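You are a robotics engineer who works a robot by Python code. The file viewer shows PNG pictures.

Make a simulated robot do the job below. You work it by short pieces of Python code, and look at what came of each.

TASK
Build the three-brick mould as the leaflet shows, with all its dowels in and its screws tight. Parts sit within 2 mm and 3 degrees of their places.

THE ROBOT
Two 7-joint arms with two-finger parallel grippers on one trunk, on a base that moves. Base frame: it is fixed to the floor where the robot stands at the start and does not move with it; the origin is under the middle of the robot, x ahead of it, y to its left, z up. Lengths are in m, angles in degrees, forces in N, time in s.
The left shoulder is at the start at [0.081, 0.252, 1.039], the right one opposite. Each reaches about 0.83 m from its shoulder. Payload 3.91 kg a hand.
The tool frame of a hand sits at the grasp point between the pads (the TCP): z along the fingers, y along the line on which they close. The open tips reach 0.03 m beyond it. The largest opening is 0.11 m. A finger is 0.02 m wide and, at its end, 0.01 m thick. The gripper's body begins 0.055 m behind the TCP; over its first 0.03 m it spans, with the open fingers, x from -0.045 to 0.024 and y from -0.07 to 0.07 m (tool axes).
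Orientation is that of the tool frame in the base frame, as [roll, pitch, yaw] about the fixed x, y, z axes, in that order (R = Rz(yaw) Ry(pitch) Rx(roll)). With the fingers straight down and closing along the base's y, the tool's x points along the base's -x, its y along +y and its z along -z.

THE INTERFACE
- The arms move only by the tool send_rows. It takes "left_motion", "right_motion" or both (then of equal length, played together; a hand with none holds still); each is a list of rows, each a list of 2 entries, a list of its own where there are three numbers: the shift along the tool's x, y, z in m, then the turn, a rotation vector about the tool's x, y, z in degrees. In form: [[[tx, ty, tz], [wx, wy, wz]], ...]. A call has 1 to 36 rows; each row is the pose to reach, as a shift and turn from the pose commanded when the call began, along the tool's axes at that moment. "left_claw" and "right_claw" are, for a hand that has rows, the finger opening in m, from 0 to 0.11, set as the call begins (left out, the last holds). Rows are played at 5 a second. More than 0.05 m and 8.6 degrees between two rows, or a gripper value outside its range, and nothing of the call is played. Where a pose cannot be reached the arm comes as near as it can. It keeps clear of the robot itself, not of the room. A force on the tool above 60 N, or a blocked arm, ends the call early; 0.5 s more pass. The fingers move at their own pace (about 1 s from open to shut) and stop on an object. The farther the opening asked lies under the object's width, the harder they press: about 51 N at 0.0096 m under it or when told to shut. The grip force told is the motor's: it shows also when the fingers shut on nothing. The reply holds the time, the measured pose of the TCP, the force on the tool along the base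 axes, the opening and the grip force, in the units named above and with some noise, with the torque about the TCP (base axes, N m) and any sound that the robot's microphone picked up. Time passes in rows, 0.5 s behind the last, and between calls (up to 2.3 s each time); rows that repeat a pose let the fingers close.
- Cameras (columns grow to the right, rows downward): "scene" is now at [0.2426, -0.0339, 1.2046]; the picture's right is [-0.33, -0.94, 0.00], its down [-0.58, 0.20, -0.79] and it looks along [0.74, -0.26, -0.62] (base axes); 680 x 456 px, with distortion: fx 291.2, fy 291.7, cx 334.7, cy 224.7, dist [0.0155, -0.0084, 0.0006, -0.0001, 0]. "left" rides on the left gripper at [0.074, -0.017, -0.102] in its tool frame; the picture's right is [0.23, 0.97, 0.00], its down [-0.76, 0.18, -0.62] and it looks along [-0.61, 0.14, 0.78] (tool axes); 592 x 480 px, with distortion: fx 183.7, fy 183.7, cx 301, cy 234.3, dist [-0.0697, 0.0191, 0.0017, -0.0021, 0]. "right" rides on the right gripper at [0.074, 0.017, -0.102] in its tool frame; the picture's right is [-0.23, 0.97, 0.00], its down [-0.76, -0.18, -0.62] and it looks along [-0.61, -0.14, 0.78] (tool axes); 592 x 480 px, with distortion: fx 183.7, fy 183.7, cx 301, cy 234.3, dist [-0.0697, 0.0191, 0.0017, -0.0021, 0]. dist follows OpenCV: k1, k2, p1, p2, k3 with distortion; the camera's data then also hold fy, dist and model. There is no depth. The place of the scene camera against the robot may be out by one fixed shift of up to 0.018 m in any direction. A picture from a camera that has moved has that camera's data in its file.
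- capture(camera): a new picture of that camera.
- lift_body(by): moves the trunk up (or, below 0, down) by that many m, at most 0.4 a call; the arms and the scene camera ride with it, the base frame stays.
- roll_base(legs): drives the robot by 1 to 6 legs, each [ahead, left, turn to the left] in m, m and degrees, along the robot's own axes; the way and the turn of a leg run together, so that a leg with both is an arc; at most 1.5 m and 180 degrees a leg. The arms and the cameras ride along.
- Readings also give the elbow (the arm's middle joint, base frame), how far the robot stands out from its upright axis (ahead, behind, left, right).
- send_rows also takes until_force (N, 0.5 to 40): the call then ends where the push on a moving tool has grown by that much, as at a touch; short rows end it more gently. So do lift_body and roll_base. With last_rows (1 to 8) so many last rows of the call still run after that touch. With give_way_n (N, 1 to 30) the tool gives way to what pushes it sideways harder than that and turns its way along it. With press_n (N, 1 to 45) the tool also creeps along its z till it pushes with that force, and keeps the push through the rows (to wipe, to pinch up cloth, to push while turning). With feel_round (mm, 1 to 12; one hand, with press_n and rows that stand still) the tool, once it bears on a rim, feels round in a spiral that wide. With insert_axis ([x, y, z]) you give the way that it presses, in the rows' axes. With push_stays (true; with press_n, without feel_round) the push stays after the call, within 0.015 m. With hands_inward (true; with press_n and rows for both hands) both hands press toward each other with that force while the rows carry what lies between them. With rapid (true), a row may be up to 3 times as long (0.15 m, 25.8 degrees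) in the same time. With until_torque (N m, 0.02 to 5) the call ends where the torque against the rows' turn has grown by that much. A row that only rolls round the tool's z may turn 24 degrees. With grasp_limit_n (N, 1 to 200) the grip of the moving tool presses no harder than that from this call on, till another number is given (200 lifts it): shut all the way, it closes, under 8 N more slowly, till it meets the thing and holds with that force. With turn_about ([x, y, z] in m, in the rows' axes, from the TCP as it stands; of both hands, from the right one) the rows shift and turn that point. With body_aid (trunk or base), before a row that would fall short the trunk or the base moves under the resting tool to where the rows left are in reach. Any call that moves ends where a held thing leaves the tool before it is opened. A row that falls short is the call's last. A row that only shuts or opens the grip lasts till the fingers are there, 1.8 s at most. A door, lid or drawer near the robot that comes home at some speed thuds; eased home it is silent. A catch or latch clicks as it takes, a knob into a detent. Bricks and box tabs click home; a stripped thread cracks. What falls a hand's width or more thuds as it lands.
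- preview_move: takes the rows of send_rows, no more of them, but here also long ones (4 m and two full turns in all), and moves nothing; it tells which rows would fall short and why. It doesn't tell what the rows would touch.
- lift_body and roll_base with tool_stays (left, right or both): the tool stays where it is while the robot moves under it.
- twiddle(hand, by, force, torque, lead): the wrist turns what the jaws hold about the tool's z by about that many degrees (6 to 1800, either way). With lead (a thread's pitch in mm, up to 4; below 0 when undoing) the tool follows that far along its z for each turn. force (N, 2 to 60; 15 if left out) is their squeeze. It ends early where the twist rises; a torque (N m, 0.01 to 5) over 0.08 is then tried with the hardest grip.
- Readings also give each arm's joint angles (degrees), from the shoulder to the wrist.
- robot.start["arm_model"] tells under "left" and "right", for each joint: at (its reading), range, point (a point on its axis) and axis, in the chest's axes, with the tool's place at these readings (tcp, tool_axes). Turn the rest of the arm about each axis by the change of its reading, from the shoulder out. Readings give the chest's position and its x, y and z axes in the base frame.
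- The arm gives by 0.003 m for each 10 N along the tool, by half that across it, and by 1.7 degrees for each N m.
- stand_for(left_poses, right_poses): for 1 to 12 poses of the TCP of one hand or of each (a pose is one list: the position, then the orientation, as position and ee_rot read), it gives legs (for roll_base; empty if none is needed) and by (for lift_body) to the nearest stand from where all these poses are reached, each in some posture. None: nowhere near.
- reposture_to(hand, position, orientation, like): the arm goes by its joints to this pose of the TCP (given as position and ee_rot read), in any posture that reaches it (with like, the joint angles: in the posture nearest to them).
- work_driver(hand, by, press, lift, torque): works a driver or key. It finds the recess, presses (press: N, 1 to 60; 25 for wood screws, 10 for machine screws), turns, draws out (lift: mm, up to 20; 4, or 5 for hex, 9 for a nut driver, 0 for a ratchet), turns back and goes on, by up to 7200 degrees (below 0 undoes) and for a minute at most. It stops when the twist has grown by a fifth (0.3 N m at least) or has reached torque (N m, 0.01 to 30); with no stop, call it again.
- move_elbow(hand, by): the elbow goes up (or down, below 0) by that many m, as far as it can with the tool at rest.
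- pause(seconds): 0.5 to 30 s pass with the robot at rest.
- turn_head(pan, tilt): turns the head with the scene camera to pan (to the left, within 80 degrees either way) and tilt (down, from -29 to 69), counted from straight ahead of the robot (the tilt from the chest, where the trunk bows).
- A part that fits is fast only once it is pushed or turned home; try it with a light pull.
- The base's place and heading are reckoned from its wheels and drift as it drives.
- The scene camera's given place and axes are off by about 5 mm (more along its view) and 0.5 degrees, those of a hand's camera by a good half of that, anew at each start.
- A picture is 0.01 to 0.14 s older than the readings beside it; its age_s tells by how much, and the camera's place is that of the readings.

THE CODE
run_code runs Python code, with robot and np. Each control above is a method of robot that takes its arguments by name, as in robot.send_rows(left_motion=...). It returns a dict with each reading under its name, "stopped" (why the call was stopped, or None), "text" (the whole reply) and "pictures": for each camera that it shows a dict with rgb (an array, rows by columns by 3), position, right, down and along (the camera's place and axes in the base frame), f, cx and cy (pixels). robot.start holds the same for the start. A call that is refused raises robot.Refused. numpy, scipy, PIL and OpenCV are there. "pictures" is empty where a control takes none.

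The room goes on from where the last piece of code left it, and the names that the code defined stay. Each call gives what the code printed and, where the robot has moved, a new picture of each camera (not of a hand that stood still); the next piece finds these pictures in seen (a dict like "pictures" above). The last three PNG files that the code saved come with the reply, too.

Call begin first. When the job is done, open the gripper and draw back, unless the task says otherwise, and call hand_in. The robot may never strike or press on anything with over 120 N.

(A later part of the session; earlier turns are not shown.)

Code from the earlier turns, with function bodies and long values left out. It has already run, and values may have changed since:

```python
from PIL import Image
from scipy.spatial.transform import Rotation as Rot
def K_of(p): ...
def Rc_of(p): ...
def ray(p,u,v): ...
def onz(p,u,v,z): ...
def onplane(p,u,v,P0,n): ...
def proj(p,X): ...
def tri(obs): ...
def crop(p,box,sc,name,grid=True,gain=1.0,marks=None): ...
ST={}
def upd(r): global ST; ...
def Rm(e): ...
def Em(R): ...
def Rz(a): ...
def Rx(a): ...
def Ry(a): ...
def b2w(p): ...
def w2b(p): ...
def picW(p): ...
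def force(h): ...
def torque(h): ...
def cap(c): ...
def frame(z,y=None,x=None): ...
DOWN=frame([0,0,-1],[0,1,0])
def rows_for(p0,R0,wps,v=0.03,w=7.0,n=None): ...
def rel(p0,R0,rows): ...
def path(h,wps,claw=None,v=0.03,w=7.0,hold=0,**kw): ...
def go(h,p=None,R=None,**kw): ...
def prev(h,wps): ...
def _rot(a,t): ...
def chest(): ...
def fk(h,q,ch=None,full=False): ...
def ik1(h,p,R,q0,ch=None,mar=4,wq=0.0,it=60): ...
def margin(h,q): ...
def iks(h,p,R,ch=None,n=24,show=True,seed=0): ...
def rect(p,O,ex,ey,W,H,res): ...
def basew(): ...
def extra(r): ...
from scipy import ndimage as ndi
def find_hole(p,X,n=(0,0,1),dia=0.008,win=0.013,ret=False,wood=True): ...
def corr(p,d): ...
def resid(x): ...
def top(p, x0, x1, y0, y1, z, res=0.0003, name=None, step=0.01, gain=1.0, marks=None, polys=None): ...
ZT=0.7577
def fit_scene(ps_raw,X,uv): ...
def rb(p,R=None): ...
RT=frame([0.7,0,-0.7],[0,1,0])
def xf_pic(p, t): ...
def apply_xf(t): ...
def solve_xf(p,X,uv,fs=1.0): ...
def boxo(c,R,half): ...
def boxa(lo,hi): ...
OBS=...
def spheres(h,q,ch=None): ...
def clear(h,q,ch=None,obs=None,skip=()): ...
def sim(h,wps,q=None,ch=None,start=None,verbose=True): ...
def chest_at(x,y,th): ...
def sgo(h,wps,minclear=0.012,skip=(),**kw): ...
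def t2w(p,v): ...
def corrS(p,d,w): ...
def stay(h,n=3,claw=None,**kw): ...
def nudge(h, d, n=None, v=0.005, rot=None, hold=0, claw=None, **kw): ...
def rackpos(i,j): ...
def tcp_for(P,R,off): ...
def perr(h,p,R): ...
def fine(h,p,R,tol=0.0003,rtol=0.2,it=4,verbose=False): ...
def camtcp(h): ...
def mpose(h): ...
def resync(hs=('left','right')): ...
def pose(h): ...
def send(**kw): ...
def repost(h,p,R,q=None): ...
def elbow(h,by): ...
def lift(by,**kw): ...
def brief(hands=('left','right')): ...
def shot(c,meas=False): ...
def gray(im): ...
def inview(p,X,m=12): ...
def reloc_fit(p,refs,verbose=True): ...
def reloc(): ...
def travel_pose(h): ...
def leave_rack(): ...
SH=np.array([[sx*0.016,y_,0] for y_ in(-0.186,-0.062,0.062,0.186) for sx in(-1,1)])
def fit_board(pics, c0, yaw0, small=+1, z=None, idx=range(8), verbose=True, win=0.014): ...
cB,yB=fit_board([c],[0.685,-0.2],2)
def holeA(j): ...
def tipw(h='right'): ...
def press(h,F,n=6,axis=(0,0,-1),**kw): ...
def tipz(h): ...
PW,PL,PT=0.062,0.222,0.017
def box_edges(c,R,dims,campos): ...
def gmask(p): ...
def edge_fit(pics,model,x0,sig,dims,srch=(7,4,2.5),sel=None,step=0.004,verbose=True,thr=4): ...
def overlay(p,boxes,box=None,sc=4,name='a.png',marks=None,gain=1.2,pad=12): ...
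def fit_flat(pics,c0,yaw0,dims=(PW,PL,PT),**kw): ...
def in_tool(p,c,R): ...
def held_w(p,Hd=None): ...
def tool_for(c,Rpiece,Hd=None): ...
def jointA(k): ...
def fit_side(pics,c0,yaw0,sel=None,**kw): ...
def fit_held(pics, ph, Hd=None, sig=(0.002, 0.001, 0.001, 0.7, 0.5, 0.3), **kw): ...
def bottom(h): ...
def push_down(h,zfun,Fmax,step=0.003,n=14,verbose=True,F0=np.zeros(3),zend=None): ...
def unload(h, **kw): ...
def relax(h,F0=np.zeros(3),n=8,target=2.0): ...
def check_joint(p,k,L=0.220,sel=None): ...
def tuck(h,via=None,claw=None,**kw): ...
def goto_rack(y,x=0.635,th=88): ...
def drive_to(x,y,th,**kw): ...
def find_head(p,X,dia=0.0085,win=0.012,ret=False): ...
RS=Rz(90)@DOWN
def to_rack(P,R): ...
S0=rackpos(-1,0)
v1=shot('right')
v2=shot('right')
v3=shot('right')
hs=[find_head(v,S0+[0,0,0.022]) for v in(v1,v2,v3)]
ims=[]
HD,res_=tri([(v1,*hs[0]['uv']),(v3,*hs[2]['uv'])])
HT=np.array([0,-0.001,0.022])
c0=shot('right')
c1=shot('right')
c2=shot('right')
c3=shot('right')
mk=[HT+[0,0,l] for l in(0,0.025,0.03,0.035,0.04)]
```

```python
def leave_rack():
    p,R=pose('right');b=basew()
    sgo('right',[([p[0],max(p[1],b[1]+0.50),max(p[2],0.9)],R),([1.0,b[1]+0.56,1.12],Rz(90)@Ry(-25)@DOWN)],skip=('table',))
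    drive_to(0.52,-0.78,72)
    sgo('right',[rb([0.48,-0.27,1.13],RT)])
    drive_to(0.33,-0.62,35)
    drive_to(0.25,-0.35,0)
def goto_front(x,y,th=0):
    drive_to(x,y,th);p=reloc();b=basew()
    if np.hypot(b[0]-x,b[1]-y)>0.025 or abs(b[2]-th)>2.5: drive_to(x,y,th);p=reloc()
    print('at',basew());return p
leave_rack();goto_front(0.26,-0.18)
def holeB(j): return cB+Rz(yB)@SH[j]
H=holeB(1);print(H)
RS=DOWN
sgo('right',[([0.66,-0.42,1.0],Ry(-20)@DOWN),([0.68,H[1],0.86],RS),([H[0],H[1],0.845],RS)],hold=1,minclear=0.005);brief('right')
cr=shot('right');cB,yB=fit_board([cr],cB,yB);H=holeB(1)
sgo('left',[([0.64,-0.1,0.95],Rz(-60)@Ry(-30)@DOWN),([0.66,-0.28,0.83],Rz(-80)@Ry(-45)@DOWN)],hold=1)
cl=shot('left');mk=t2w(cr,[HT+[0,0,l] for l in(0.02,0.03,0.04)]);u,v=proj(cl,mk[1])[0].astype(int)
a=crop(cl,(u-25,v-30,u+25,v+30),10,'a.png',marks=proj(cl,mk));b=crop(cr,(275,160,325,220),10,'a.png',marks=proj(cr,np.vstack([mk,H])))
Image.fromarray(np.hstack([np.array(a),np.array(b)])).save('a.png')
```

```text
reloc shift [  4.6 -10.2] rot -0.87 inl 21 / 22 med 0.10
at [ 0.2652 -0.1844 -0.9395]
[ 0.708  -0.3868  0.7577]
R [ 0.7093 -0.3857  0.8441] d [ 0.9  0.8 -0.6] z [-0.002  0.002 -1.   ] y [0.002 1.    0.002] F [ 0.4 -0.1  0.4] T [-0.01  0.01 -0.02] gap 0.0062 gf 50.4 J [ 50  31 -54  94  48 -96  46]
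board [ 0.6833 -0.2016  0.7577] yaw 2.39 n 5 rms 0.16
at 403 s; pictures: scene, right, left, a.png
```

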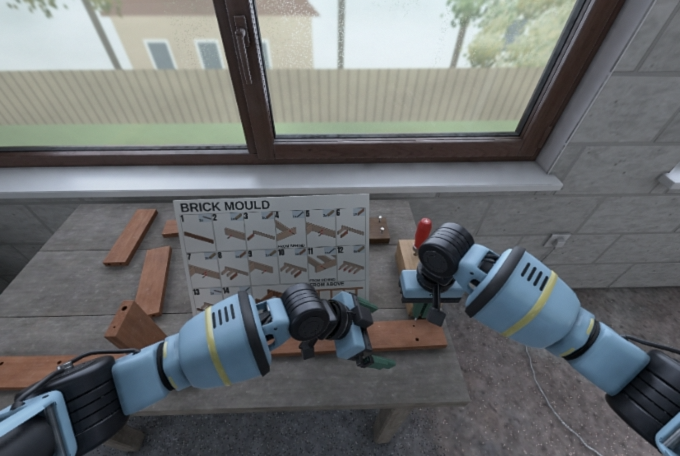

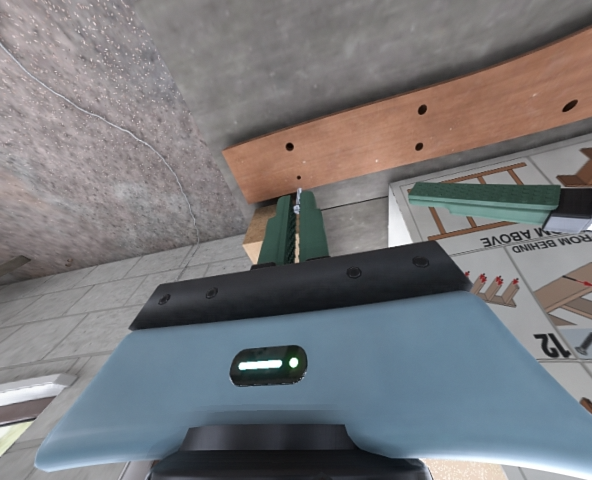

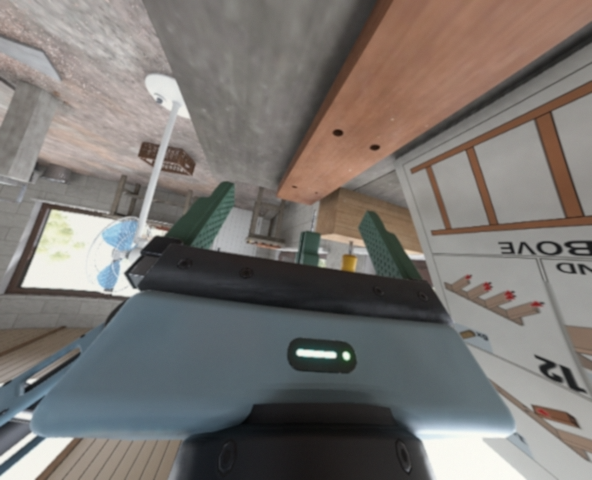

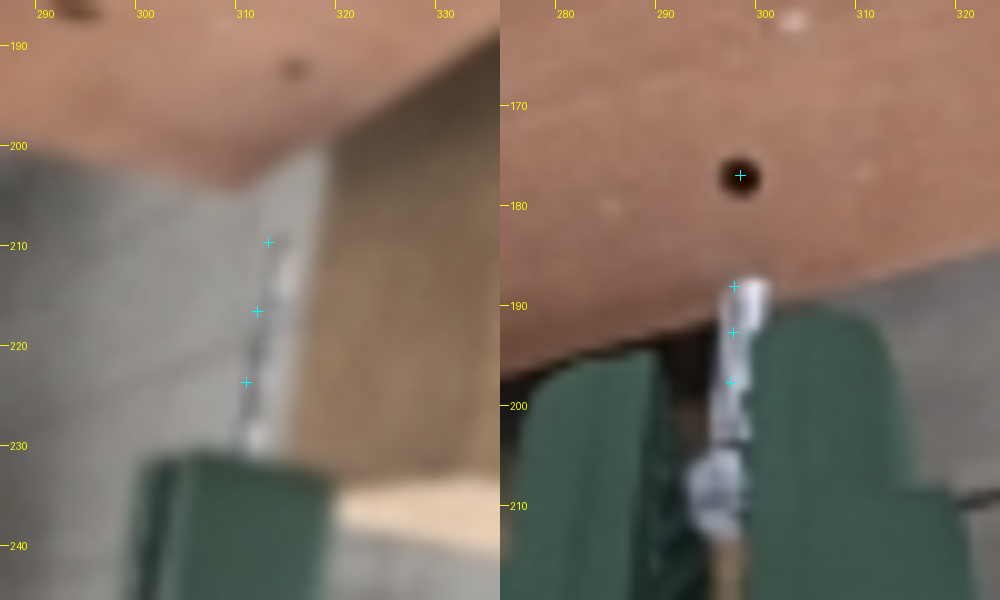

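```python
def tip_from_px(p,u,v,head,L):
    o=p['tR'].T@(p['position']-p['tp']);d=p['tR'].T@ray(p,u,v);b=d@(o-head);c=(o-head)@(o-head)-L*L
    return o+d*(-b+np.sqrt(b*b-c))
tip=tip_from_px(cr,299,188.8,HT,0.040);print(tip)
def align_R(R,ax_t):  # turn R so that the tool vector ax_t points straight down
    a=R@ax_t/np.linalg.norm(ax_t);v=np.cross(a,[0,0,-1.]);return Rot.from_rotvec(v/np.linalg.norm(v)*np.arcsin(np.linalg.norm(v))).as_matrix()@R
RI=align_R(DOWN,tip-HT)
go('right',tcp_for(H+[0,0,0.010],RI,tip),RI,v=0.01,hold=1)
cr=shot('right');f_=find_hole(cr,H,dia=0.0047,wood=False,win=0.008);print(None if f_ is None else (f_['P']-H)*1000)
cl=shot('left')
a=crop(cr,(275,165,325,215),10,'a.png',marks=proj(cr,[H,t2w(cr,tip)]));b=crop(cl,(290,175,340,225),10,'a.png',marks=proj(cl,[H,t2w(cr,tip)]))
nudge('right',[0,0,-0.02],n=20,until_force=3);brief('right');print('tip',(tipw()-H)*1000)
cl=shot('left');c_=crop(cl,(290,175,340,225),10,'a.png',marks=proj(cl,[H]))
Image.fromarray(np.hstack([np.array(i) for i in(a,b,c_)])).save('a.png')
```

```text
[-0.0009 -0.0002  0.062 ]
[ 1.2637 -1.2973  0.    ]
  >> stopped in row 13 (right hand): the force on the tool changed by as much as was asked; the commanded pose now lies on the row's line, as far along as the tool got
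R [ 0.7071 -0.3837  0.8207] d [0. 0. 0.] z [-0.017 -0.021 -1.   ] y [-0.005  1.    -0.021] F [-0.1  0.4 -0.2] T [ 0.05 -0.01  0.02] gap 0.0062 gf 50.9 J [ 49  30 -55  91  47 -94  45]
tip [-0.1071  1.5563  1.0296]
at 407 s; pictures: scene, right, a.png
```

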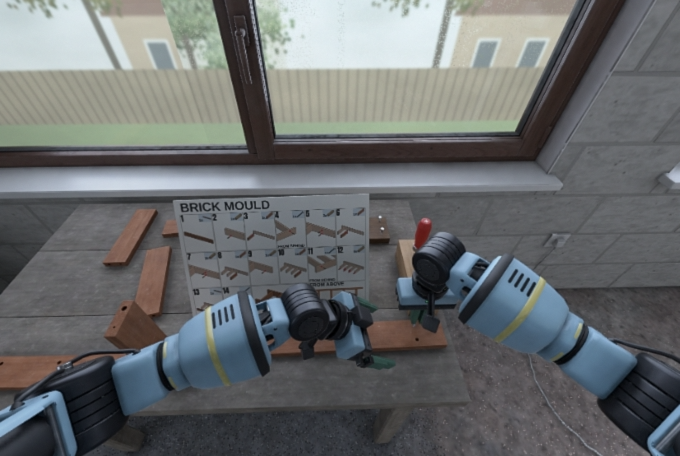

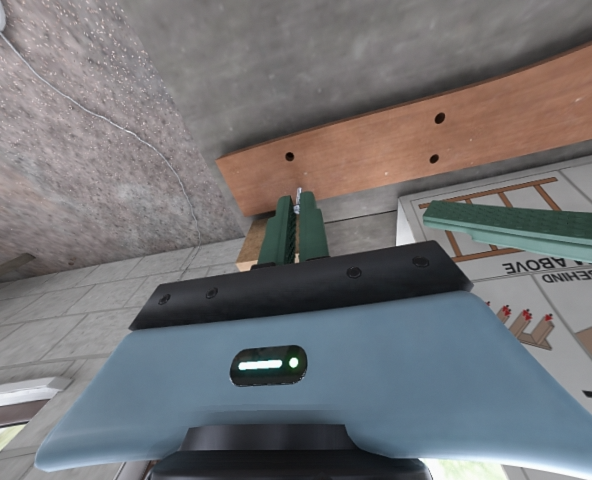

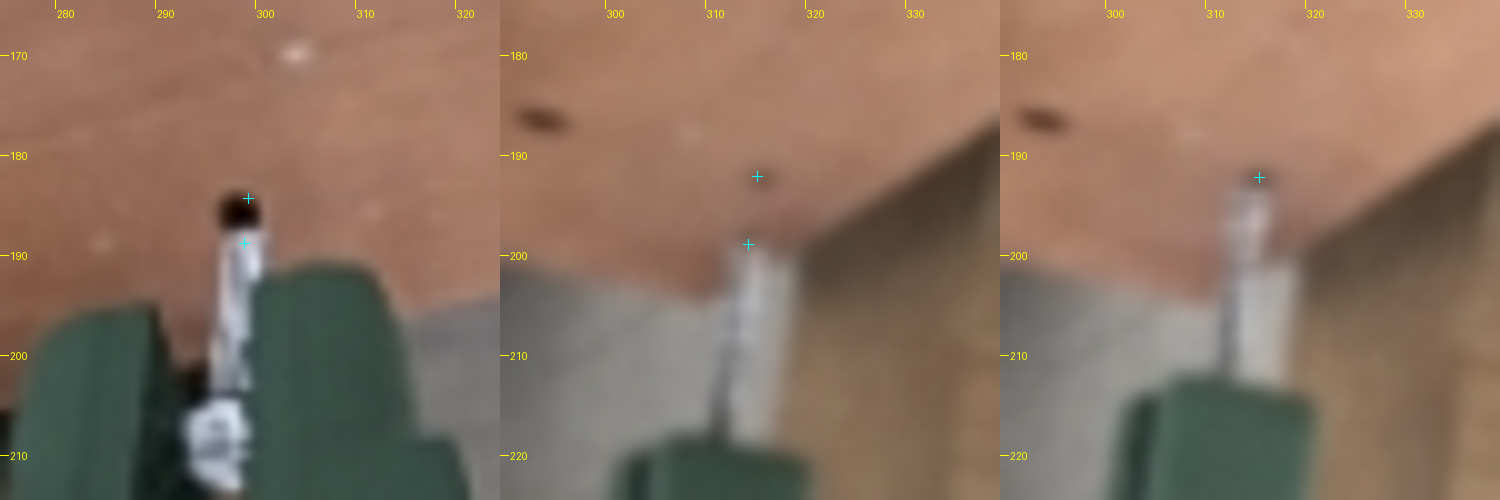

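```python
nudge('right',[0,0,0.003],n=2)
nudge('right',[0.0013,-0.0013,0],n=1,hold=1)
nudge('right',[0,0,-0.014],n=14,until_force=3);print('tip',(tipw()-H)*1000,force('right'))
if (tipw()-H)[2]>-0.003:
    r=press('right',6,n=10,feel_round=3);print('tip',(tipw()-H)*1000,force('right'))
cl=shot('left');cr=shot('right')
a=crop(cr,(275,165,325,215),10,'a.png');c_=crop(cl,(290,175,340,225),10,'a.png',marks=proj(cl,[H]))
Image.fromarray(np.hstack([np.array(i) for i in(a,c_)])).save('a.png')
```

```text
tip [  1.0997  -1.4068 -10.4729] [0.0764 0.3524 1.2   ]
at 411 s; pictures: scene, right, a.png
```

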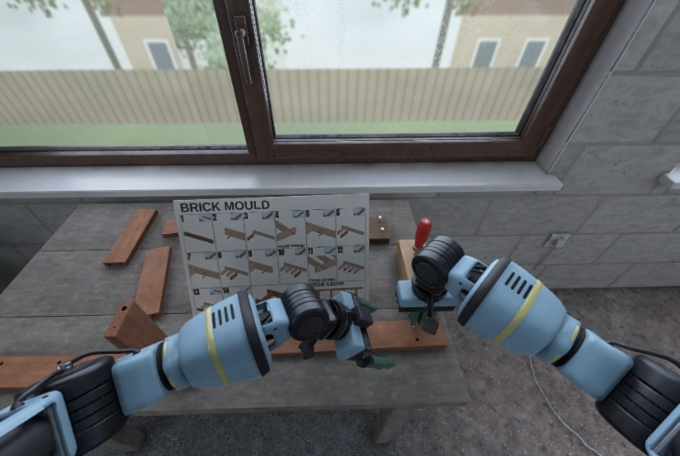

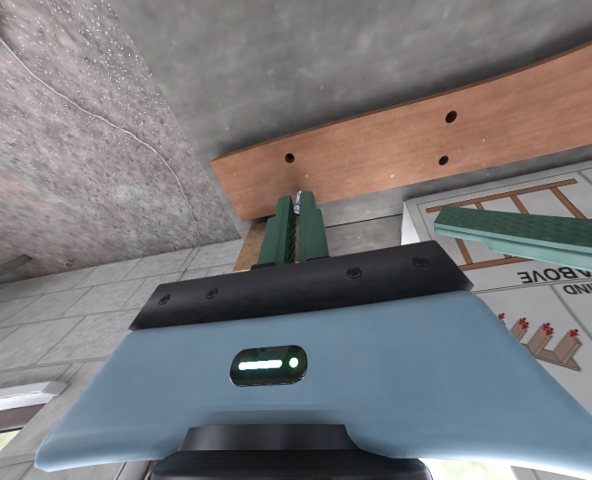

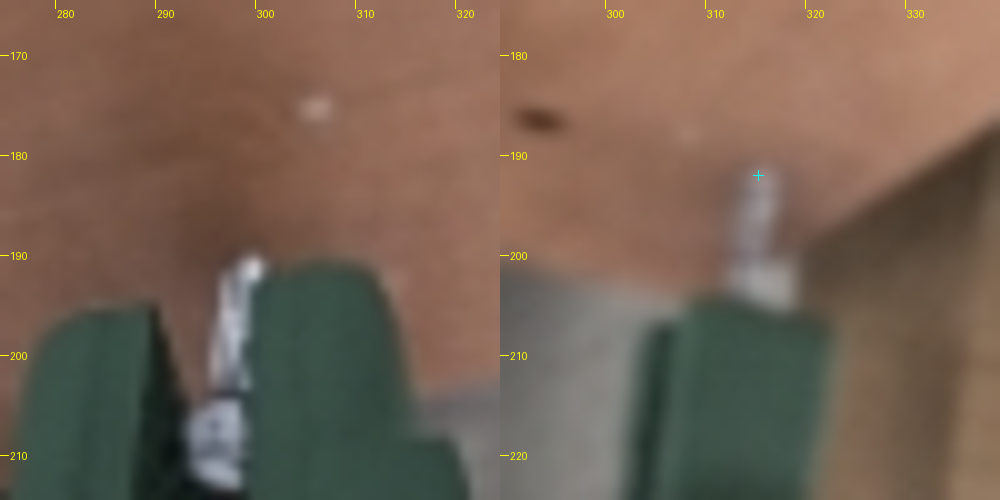

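```python
nudge('right',[0,0,-0.011],n=11,until_force=3);print('tip',(tipw()-H)*1000)
stay('right',4,claw=0.025);nudge('right',[0,0,0.04],v=0.01)
SCREW_PARK=H+[0.0012,-0.0013,0.023]
sgo('left',[([0.62,-0.1,0.97],Rz(-60)@Ry(-30)@DOWN)])
tuck('left',[([0.66,0.0,1.08],Rz(-10)@Ry(-30)@DOWN)])
DV=[]
sgo('right',[([0.66,-0.40,0.90],Ry(-20)@DOWN),([0.72,-0.42,0.97],Ry(-50)@DOWN)],claw=0.11,hold=1);DV.append(shot('right'))
sgo('right',[([0.72,-0.47,1.0],Ry(-30)@DOWN),([0.84,-0.53,0.96],Rz(75)@Ry(-45)@DOWN)],hold=1);DV.append(shot('right'))
sgo('right',[([0.85,-0.44,1.02],Rz(80)@Ry(-10)@DOWN)],hold=1);DV.append(shot('right'))
crop(DV[0],(200,60,400,260),4,'a.png');crop(DV[1],(170,40,450,260),4,'b.png');crop(DV[2],(170,60,450,260),4,'c.png')
```

```text
>> stopped in row 10 (right hand): the force on the tool changed by as much as was asked; the commanded pose now lies on the row's line, as far along as the tool got
tip [  0.1625   0.0505 -18.5704]
at 429 s; pictures: scene, right, left, a.png, b.png, c.png
```

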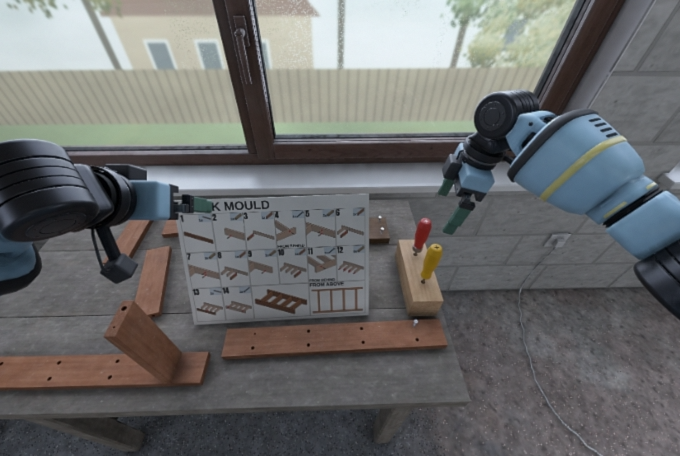

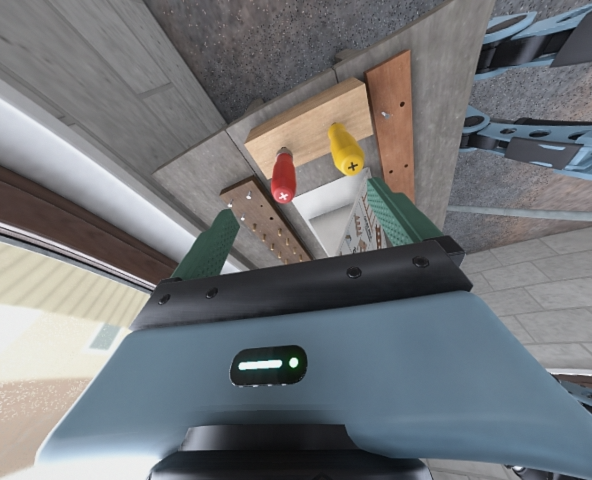

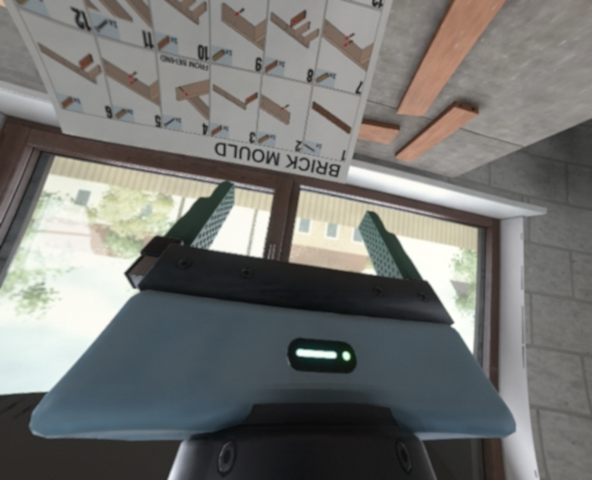

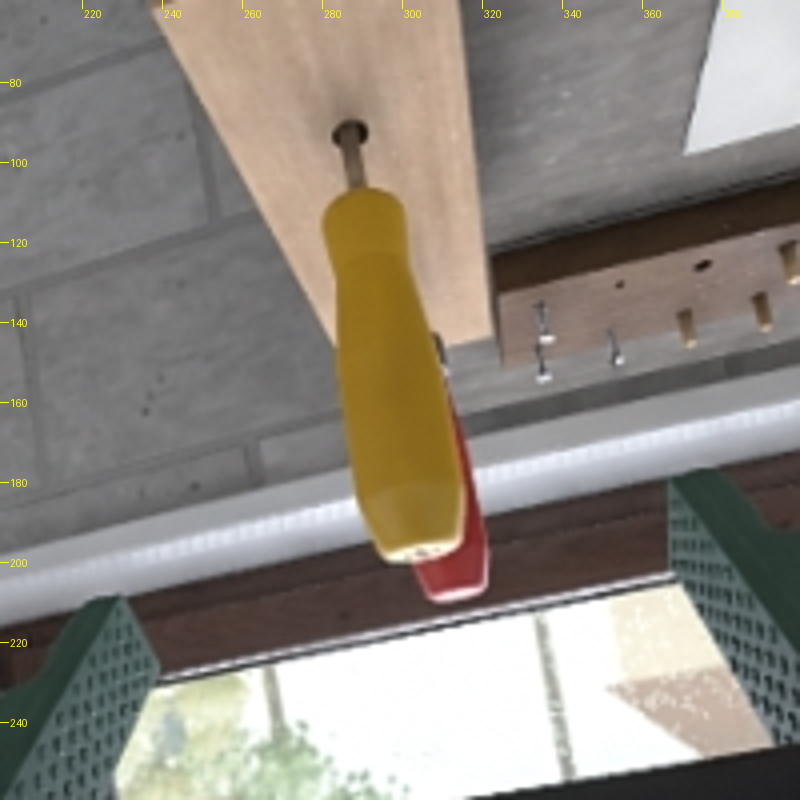

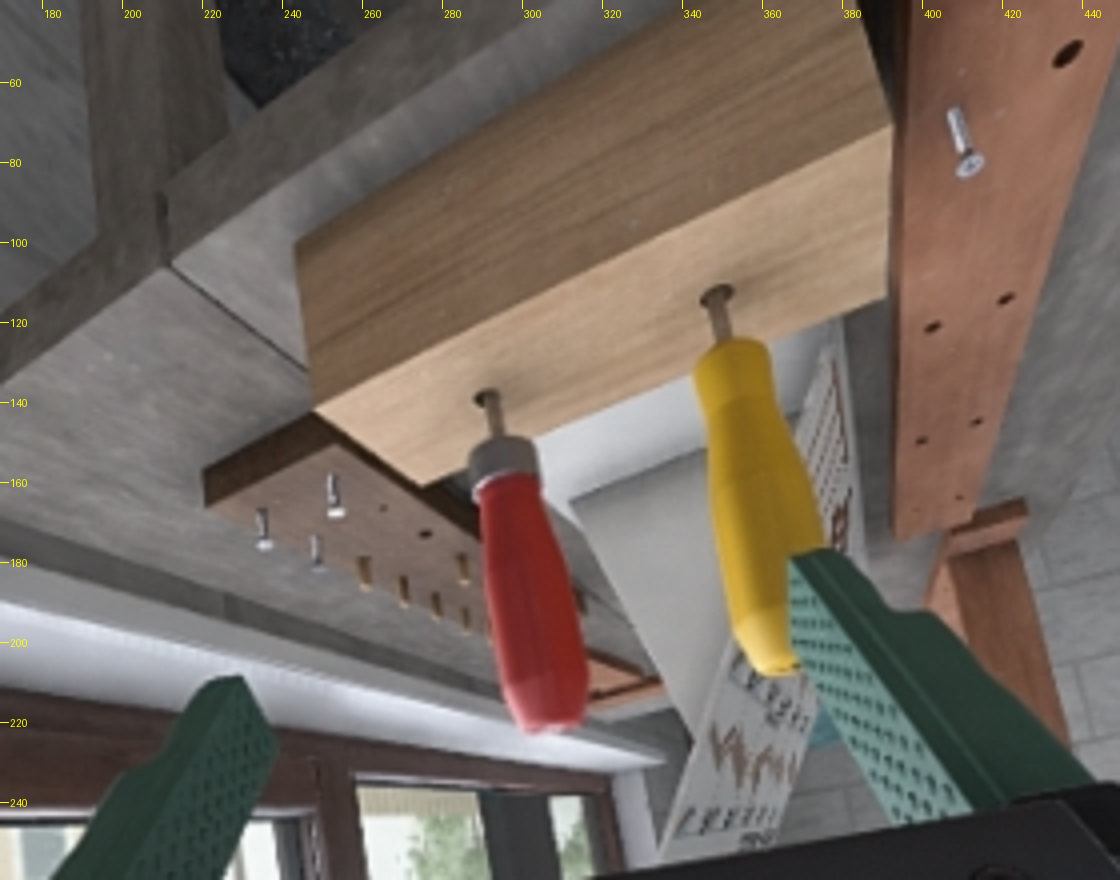

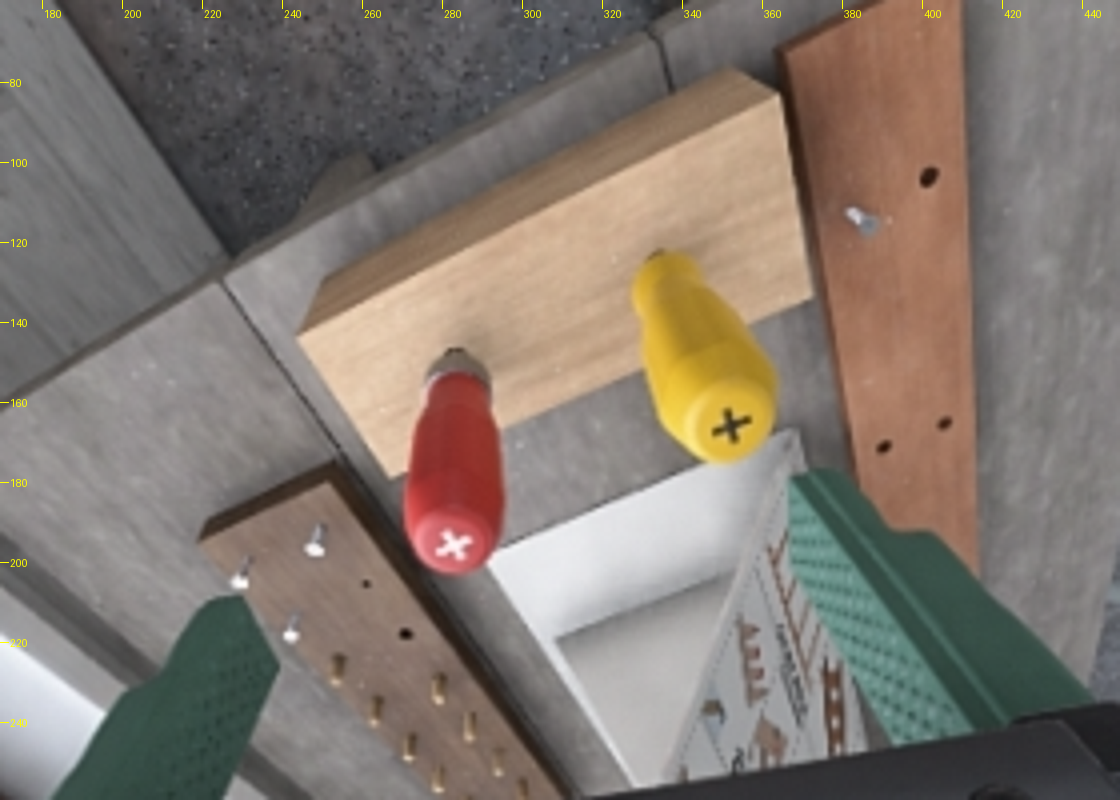

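```python
YT,r1=tri([(DV[0],304.5,197),(DV[2],352,165.5)]);YH,r2=tri([(DV[0],286.8,92.3),(DV[1],348.5,112.8)]);RTp,r3=tri([(DV[2],282.7,195.8),(DV[1],306.5,220)]);print(YT,r1,YH,r2,RTp,r3,onz(DV[1],291,138.5,YH[2]))
for uv_ in[(283.5,160),(312.5,160)]:print(onplane(DV[0],*uv_,YH,[1,0,0]))
print(onplane(DV[0],290,107,YH,[1,0,0]))
OBS['yel']=boxa([YT[0]-0.02,YT[1]-0.02,0.82],[YT[0]+0.02,YT[1]+0.02,YT[2]]);OBS['red']=boxa([RTp[0]-0.02,RTp[1]-0.02,0.82],[RTp[0]+0.02,RTp[1]+0.02,RTp[2]])
PL=0.220
AL=40
def end_grip(h):  # tool pose in the side's frame (origin mid-thickness, x across, y along to the left, z = inner face)
    sg=1 if h=='left' else -1
    R=Rz(90*sg)@Ry(90-AL)@DOWN
    tipc=np.array([0,sg*(0.2515-0.036),-PT/2+0.0015+0.01*np.cos(np.radians(AL))])
    return tipc-R@[0,0.001*0,0.03],R
EG={h:end_grip(h) for h in('left','right')};print(EG)
def obj_tool(h,c,Ro,G=None): g=(G or EG)[h];return np.array(c)+Ro@g[0],Ro@g[1]
def flip_path(x,y,yaw=1,z0=ZT-PT/2):
    P=[([x,y,z0],Rz(yaw)),([x,y,0.86],Rz(yaw))]
    for a in range(15,181,15): P.append(([x,y,0.86+0.14*min(1,a/135)],Rz(yaw)@Ry(-a)))
    P.append(([x,y,0.969],Rz(yaw)@Ry(-180)));return P
for bx_ in(0.18,0.24):
  ch=chest_at(bx_,0.33,0)
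  for h in('left','right'):
    P=[obj_tool(h,*w) for w in flip_path(0.617,0.331)]
    for q0 in iks(h,*P[0],ch=ch,show=False,n=16)[:4]:
        q=q0.copy();mm=99;em=0
        for w in P[1:]:
            q,e=ik1(h,*w,q,ch,mar=1,it=25);mm=min(mm,margin(h,q).min());em=max(em,e)
        print(bx_,h,np.round(q0),np.round(q),'mar %.0f err %.4f'%(mm,em))
```

```text
[ 0.797  -0.4184  0.9337] [array([1.03, 0.39]), array([-0.11, -1.24])] [ 0.7931 -0.4167  0.8081] [array([0.51, 0.64]), array([ 0.24, -0.71])] [ 0.8792 -0.412   0.9331] [array([ 0.39, -0.06]), array([-0.32,  0.1 ])] [ 0.8799 -0.4142  0.8081]
[ 0.7931 -0.435   0.8872]
[ 0.7931 -0.403   0.8951]
[ 0.7931 -0.4167  0.8264]
{'left': (array([0.    , 0.2385, 0.0199]), array([[-0.    , -1.    , -0.    ],
       [-0.6428,  0.    , -0.766 ],
       [ 0.766 ,  0.    , -0.6428]])), 'right': (array([ 0.    , -0.2385,  0.0199]), array([[-0.    ,  1.    , -0.    ],
       [ 0.6428,  0.    ,  0.766 ],
       [ 0.766 ,  0.    , -0.6428]]))}
0.18 left [ 42.  44. -56.  71. -68.  58. -96.] [  34.  -22.   62.   99.  -67.  114. -171.] mar 1 err 0.2457
0.18 left [ 38.  42. -49.  71. 107. -61.  86.] [  30.   10.    9.   53.  134. -110.  -95.] mar 5 err 0.0001
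0.18 left [ 33.  38. -37.  71. -82.  67. -93.] [  34.  -22.   62.   99.  -67.  114. -171.] mar 1 err 0.2457
0.18 left [ 32.  36. -33.  71.  95. -70.  87.] [  30.    9.   12.   53.  132. -111.  -94.] mar 4 err 0.0001
0.18 right [  50.   44.  -69.   68.  -59.   56. -100.] [  35.  -22.   61.   97.  -68.  114. -171.] mar 1 err 0.2463
0.18 right [ 38.  38. -44.  68. -78.  67. -95.] [  35.  -22.   61.   97.  -68.  114. -171.] mar 1 err 0.2463
0.18 right [ 36.  35. -37.  68.  97. -70.  86.] [  33.    9.    9.   49.  132. -113.  -95.] mar 2 err 0.0001
0.18 right [ 78. -15. 122.  68. -61. -95.  19.] [  59.   10.  146.    3.  -23. -114. -120.] mar 1 err 0.1708
0.24 left [ 32.  51. -53.  84. -70.  53. -93.] [  28.  -22.   62.  104.  -59.  114. -171.] mar 1 err 0.2331
0.24 left [ 32.  50. -52.  84. 109. -53.  88.] [  18.   10.   11.   69.  137. -108.  -92.] mar 7 err 0.0001
0.24 left [ 22.  43. -32.  84. -84.  64. -89.] [  28.  -22.   62.  104.  -59.  114. -171.] mar 1 err 0.2331
0.24 left [ 21.  42. -30.  84.  95. -65.  91.] [  18.    8.   14.   69.  134. -109.  -90.] mar 6 err 0.0001
0.24 right [ 35.  49. -55.  82. -70.  55. -93.] [  29.  -22.   60.  103.  -60.  114. -171.] mar 1 err 0.2335
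0.24 right [ 34.  48. -53.  82. 109. -55.  87.] [  20.   10.    8.   67.  137. -108.  -92.] mar 7 err 0.0001
0.24 right [ 26.  43. -38.  82. -81.  63. -91.] [  29.  -22.   60.  103.  -60.  114. -171.] mar 1 err 0.2335
0.24 right [ 25.  42. -35.  82.  97. -65.  89.] [  20.    8.   12.   67.  135. -110.  -90.] mar 5 err 0.0001
at 429 s; pictures: none, as the robot has not moved
```

```python
def chest_model(x,y,th,z):
    t=(1.25-z)/0.2;return Rz(th)@np.array([-0.002+0.068*t,0,0])+[x,y,z],Rz(th)@Ry(10.8+22.8*t)
for AL in(40,35):
 EG={h:end_grip(h) for h in('left','right')}
 for bx_,zc in((0.24,1.25),(0.30,1.25),(0.2,1.15),(0.25,1.15),(0.2,1.08)):
  ch=chest_model(bx_,0.33,0,zc);h='left'
  P=[obj_tool(h,*w) for w in flip_path(0.617,0.331)]
  q,e=ik1(h,*P[0],[32,50,-52,84,109,-53,88],ch);q0=q.copy();mm=99;em=0;cl_=(9,)
  for w in P[1:]:
    q,e=ik1(h,*w,q,ch,mar=1,it=25);mm=min(mm,margin(h,q).min());em=max(em,e);cl_=min(cl_,clear(h,q,ch,skip=('E1',)))
  print(AL,bx_,zc,np.round(q0),np.round(q),'mar %.0f err %.4f'%(mm,em),cl_,np.round(fk(h,q,ch,True)[2][3],2))
```

```text
40 0.24 1.25 [ 32.  50. -52.  84. 109. -53.  88.] [  18.   10.   10.   68.  137. -108.  -92.] mar 7 err 0.0001 (0.045, 'table', 'fore') [0.33 0.64 0.93]
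40 0.3 1.25 [ 23.  56. -52.  95. 109. -46.  88.] [   7.    8.   13.   80.  138. -108.  -90.] mar 7 err 0.0001 (0.045, 'table', 'fore') [0.33 0.64 0.92]
40 0.2 1.15 [ 46.  58. -47. 100. 107. -57. 103.] [ 28.   8.  14.  90. 138. -96. -76.] mar 10 err 0.0001 (0.028, 'table', 'fore') [0.31 0.64 0.82]
40 0.25 1.15 [ 38.  65. -46. 109. 107. -50. 103.] [ 68.  64. -92.  99.  28.  86.  34.] mar 3 err 0.0001 (0.045, 'table', 'fore') [0.43 0.87 1.02]
40 0.2 1.08 [ 52.  66. -41. 113. 108. -58. 112.] [ 169.  126. -146.  133.  163.  -50.  -81.] mar 1 err 0.1492 (0.134, 'table', 'body') [0.17 0.86 0.92]
35 0.24 1.25 [ 30.  48. -50.  79. 115. -56.  81.] [  17.   13.    8.   71.  136. -105.  -93.] mar 10 err 0.0001 (0.054, 'table', 'cam') [0.32 0.66 0.93]
35 0.3 1.25 [ 21.  54. -49.  91. 116. -49.  80.] [   6.   13.    9.   83.  138. -104.  -93.] mar 11 err 0.0001 (0.054, 'table', 'cam') [0.32 0.66 0.92]
35 0.2 1.15 [ 43.  57. -45.  97. 113. -57.  96.] [ 27.  13.  11.  91. 138. -93. -77.] mar 14 err 0.0001 (0.045, 'table', 'fore') [0.31 0.66 0.82]
35 0.25 1.15 [ 35.  64. -44. 106. 114. -51.  96.] [ 150.  119. -146.  130.  163.  -54.  -95.] mar 1 err 0.1522 (0.139, 'table', 'body') [0.2  0.88 1.03]
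35 0.2 1.08 [ 49.  65. -38. 111. 114. -57. 106.] [ 169.  121. -146.  132.  163.  -50.  -82.] mar 1 err 0.1382 (0.133, 'table', 'body') [0.19 0.87 0.93]
at 429 s; pictures: none, as the robot has not moved
```

```python
AL=38;EG={h:end_grip(h) for h in('left','right')}
tuck('right',[([0.78,-0.45,1.08],Rz(30)@Ry(-25)@DOWN)])
goto_front(0.25,0.33)
cA=np.array([0.6172,0.331,ZT]);yA=181.0
OBS['E1']=boxo(jointA(0)+[0,0,PL/2],Rz(1)@Rx(90),[PW/2,PL/2,PT/2])
cS=cA-[0,0,PT/2];RoS=Rz(yA-180)
gl=obj_tool('left',cS,RoS);gr=obj_tool('right',cS,RoS)
sgo('left',[([0.68,0.62,0.98],Rz(35)@Ry(-10)@DOWN),([0.64,0.62,0.88],Rz(80)@Ry(25)@DOWN),(gl[0]+[0,0.02,0.05],gl[1])],claw=0.085,hold=1)
sgo('right',[([0.66,-0.02,1.0],Rz(-30)@Ry(-10)@DOWN),([0.62,-0.02,0.88],Rz(-80)@Ry(25)@DOWN),(gr[0]+[0,-0.02,0.05],gr[1])],claw=0.08,hold=1)
brief()
```

```text
reloc shift [-5.1  2.8] rot 0.07 inl 13 / 13 med 0.18
at [0.252  0.3517 0.6351]
L [0.6118 0.5921 0.8206] d [-0.9  1.4  1.5] z [ 0.012 -0.788 -0.616] y [-1.    -0.017  0.002] F [ 0.8  0.1 -0.1] T [ 0.01  0.03 -0.01] gap 0.0854 gf 0.0 J [ 20  46 -29  93  98 -66  96]
R [0.6219 0.0725 0.8171] d [ 0.3  0.4 -1. ] z [-0.016  0.788 -0.616] y [ 1.     0.019 -0.002] F [ 0.6 -0.2  0.1] T [0.01 0.   0.01] gap 0.0797 gf 0.2 J [ 22  50 -30  88 104 -68  89]
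at 446 s; pictures: scene, right, left
```

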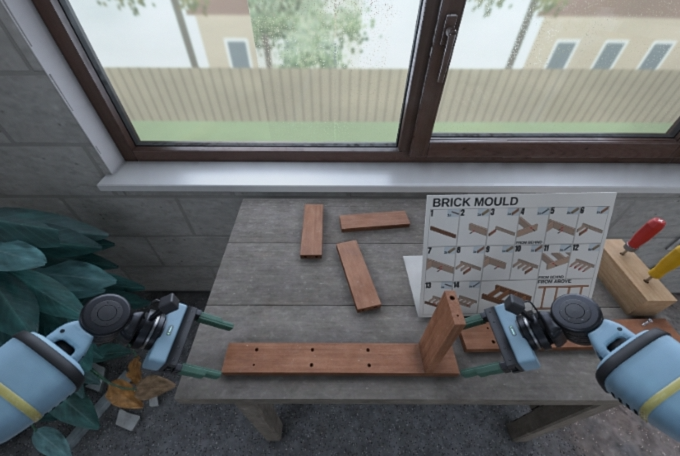

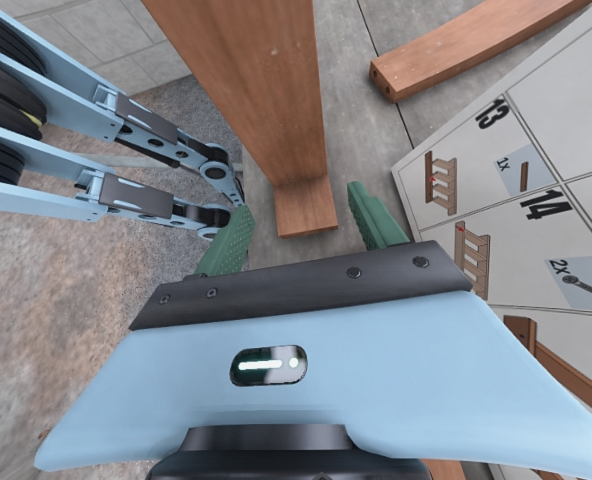

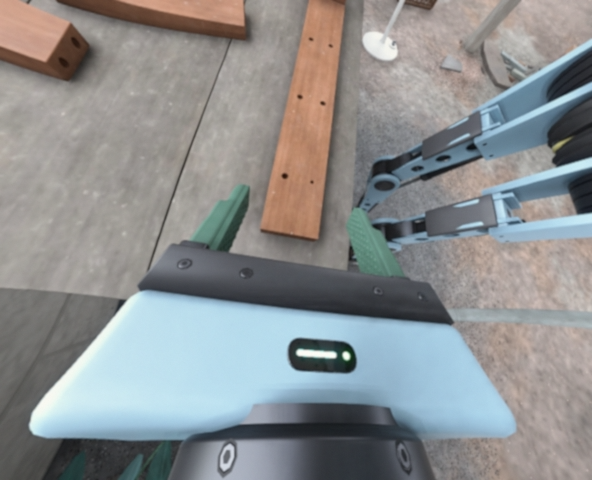

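```python
def rows2(c0,R0,wps,G,v=0.02,w=6):
    rows=rows_for(np.array(c0,float),R0,wps,v,w);return rows
def path2(OBJ,wps,v=0.02,w=6,hold=0,preview=False,**kw):
    # OBJ: dict(c,R,G) object pose and grips; moves both hands rigidly
    rows=rows_for(OBJ['c'],OBJ['R'],wps,v,w);rows+=[rows[-1]]*hold
    while rows:
        ch,rows=rows[:36],rows[36:];a={}
        for h in('left','right'):
            p0,R0=obj_tool(h,OBJ['c'],OBJ['R'],OBJ['G']);a[h+'_motion']=rel(p0,R0,[obj_tool(h,c,R,OBJ['G']) for c,R in ch])
        if preview: r=robot.preview_move(**a);print(len(ch),r['text']);return r
        r=send(**a,**kw)
        if r['stopped'] or 'out of reach' in r['text']:
            OBJ['c'],OBJ['R']=obj_from_hands(OBJ['G']);return r
        OBJ['c'],OBJ['R']=ch[-1]
    return r
def obj_from_hands(G):
    pl,Rl_=mpose('left');pr,Rr_=mpose('right');R=Rot.from_matrix([Rl_@G['left'][1].T,Rr_@G['right'][1].T]).mean().as_matrix()
    return 0.5*(pl-R@G['left'][0]+pr-R@G['right'][0]),R
def both(n=5,lc=None,rc=None,**kw):
    a=dict(left_motion=[[[0,0,0],[0,0,0]]]*n,right_motion=[[[0,0,0],[0,0,0]]]*n)
    if lc is not None:a['left_claw']=lc
    if rc is not None:a['right_claw']=rc
    return send(**a,**kw)
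cl=shot('left');cr=shot('right')
c_l,y_l=fit_board([cl],cA,yA,idx=[0,1,2,3,4,5]);c_r,y_r=fit_side([cr],cA,yA,sel=lambda P:P[1]>0.2,srch=(5,3,2))
eL=c_l+Rz(y_l)@[0,-0.2155,0];eR=c_r+Rz(y_r)@[0,0.2155,0];d_=eL-eR;yA=180+np.degrees(np.arctan2(-d_[0],d_[1]));cA=(eL+eR)/2;print(eL,eR,np.linalg.norm(d_),cA,yA)
cS=cA-[0,0,PT/2];RoS=Rz(yA-180)
for h in('left','right'):
    g=obj_tool(h,cS,RoS);go(h,g[0]+[0,0,0.022],g[1],claw=0.078);go(h,g[0],g[1],v=0.005,until_force=5)
both(6,0.04,0.04);brief()
OBJ=dict(c=cS,R=RoS,G={h:(RoS.T@(pose(h)[0]-cS),RoS.T@pose(h)[1]) for h in('left','right')})
FP=flip_path(cS[0],cS[1],yA-180)
path2(OBJ,[FP[1]]+FP[2:-1],v=0.05,w=8,preview=True)
```

```text
board [0.6193 0.3298 0.7577] yaw 180.81 n 6 rms 0.78
edge fit [  0.6163   0.3354 180.9564] n 64 med 0.16
[0.6162 0.5453 0.7577] [0.6198 0.1199 0.7577] 0.42535945290250526 [0.618  0.3326 0.7577] 180.4851706138116
L [0.615  0.5734 0.7675] d [-1.   1.7 -1. ] z [ 0.008 -0.787 -0.617] y [-1.    -0.011  0.001] F [ 0.  -0.3  0.2] T [ 0.01  0.02 -0.01] gap 0.0614 gf 50.7 J [ 22  40 -32  84  95 -65  90]
R [0.6206 0.0936 0.7697] d [0.6 0.1 1.2] z [-0.004  0.787 -0.617] y [1.    0.009 0.005] F [0.6 0.2 0.5] T [ 0.01 -0.01  0.04] gap 0.0615 gf 51.4 J [ 22  44 -33  81 101 -65  85]
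27 every row is in reach
at 453 s; pictures: scene, right, left
```

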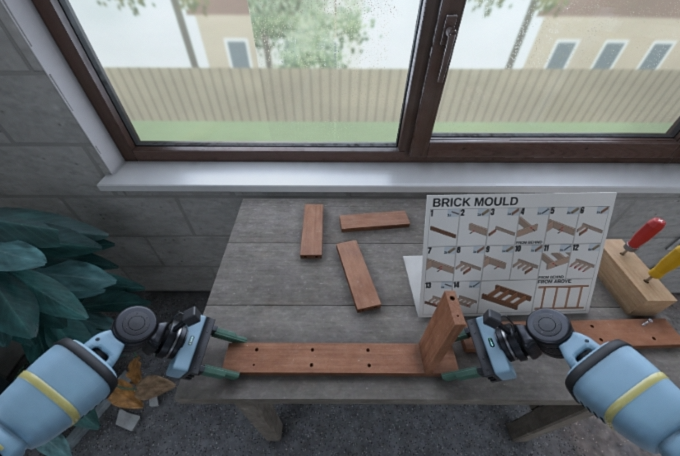

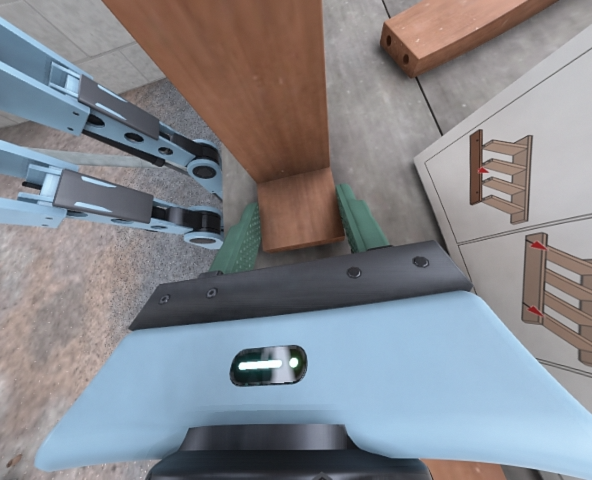

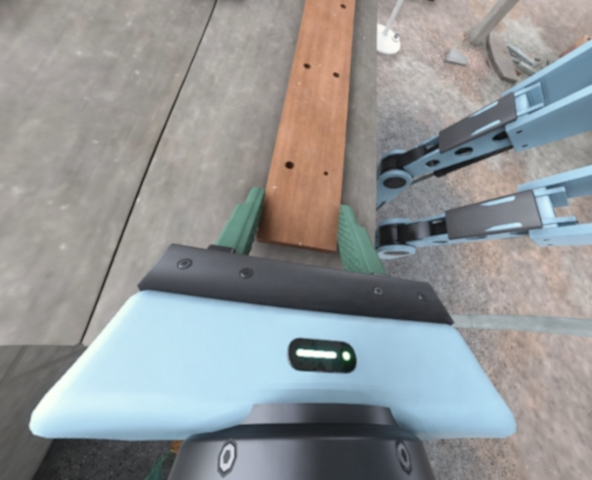

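```python
path2(OBJ,[FP[1]],v=0.012,hold=2);brief()
path2(OBJ,FP[2:8],v=0.02,w=5,hold=2);brief()
```

```text
L [0.6158 0.5735 0.8782] d [-0.1  1.3 -0.8] z [ 0.005 -0.786 -0.618] y [-1.    -0.008  0.002] F [-1.2  0.3 -1.5] T [ 0.09 -0.01 -0.09] gap 0.0614 gf 50.9 J [ 23  49 -28 103  97 -68 107]
R [0.6209 0.0938 0.8778] d [ 0.6  0.2 -1.1] z [-0.002  0.787 -0.617] y [1.    0.006 0.004] F [ 0.   0.5 -2.8] T [-0.17  0.01 -0.12] gap 0.0615 gf 51.3 J [ 23  55 -30 100 104 -66 101]
L [0.597  0.5735 0.9518] d [ 0.2  1.  -0.8] z [ 0.619 -0.785  0.002] y [ 0.001 -0.001 -1.   ] F [ 0.7 -2.6 -1.2] T [0.2 0.1 0. ] gap 0.0614 gf 51.1 J [-12  27   4 117 113 -44   4]
R [0.6017 0.0935 0.9543] d [0.6 0.1 1. ] z [ 0.603  0.798 -0.002] y [-0.003  0.005  1.   ] F [-0.4  1.2 -3.7] T [-0.32 -0.21  0.23] gap 0.0615 gf 50.9 J [-13  29   9 115 119 -48   2]
at 460 s; pictures: scene, right, left
```

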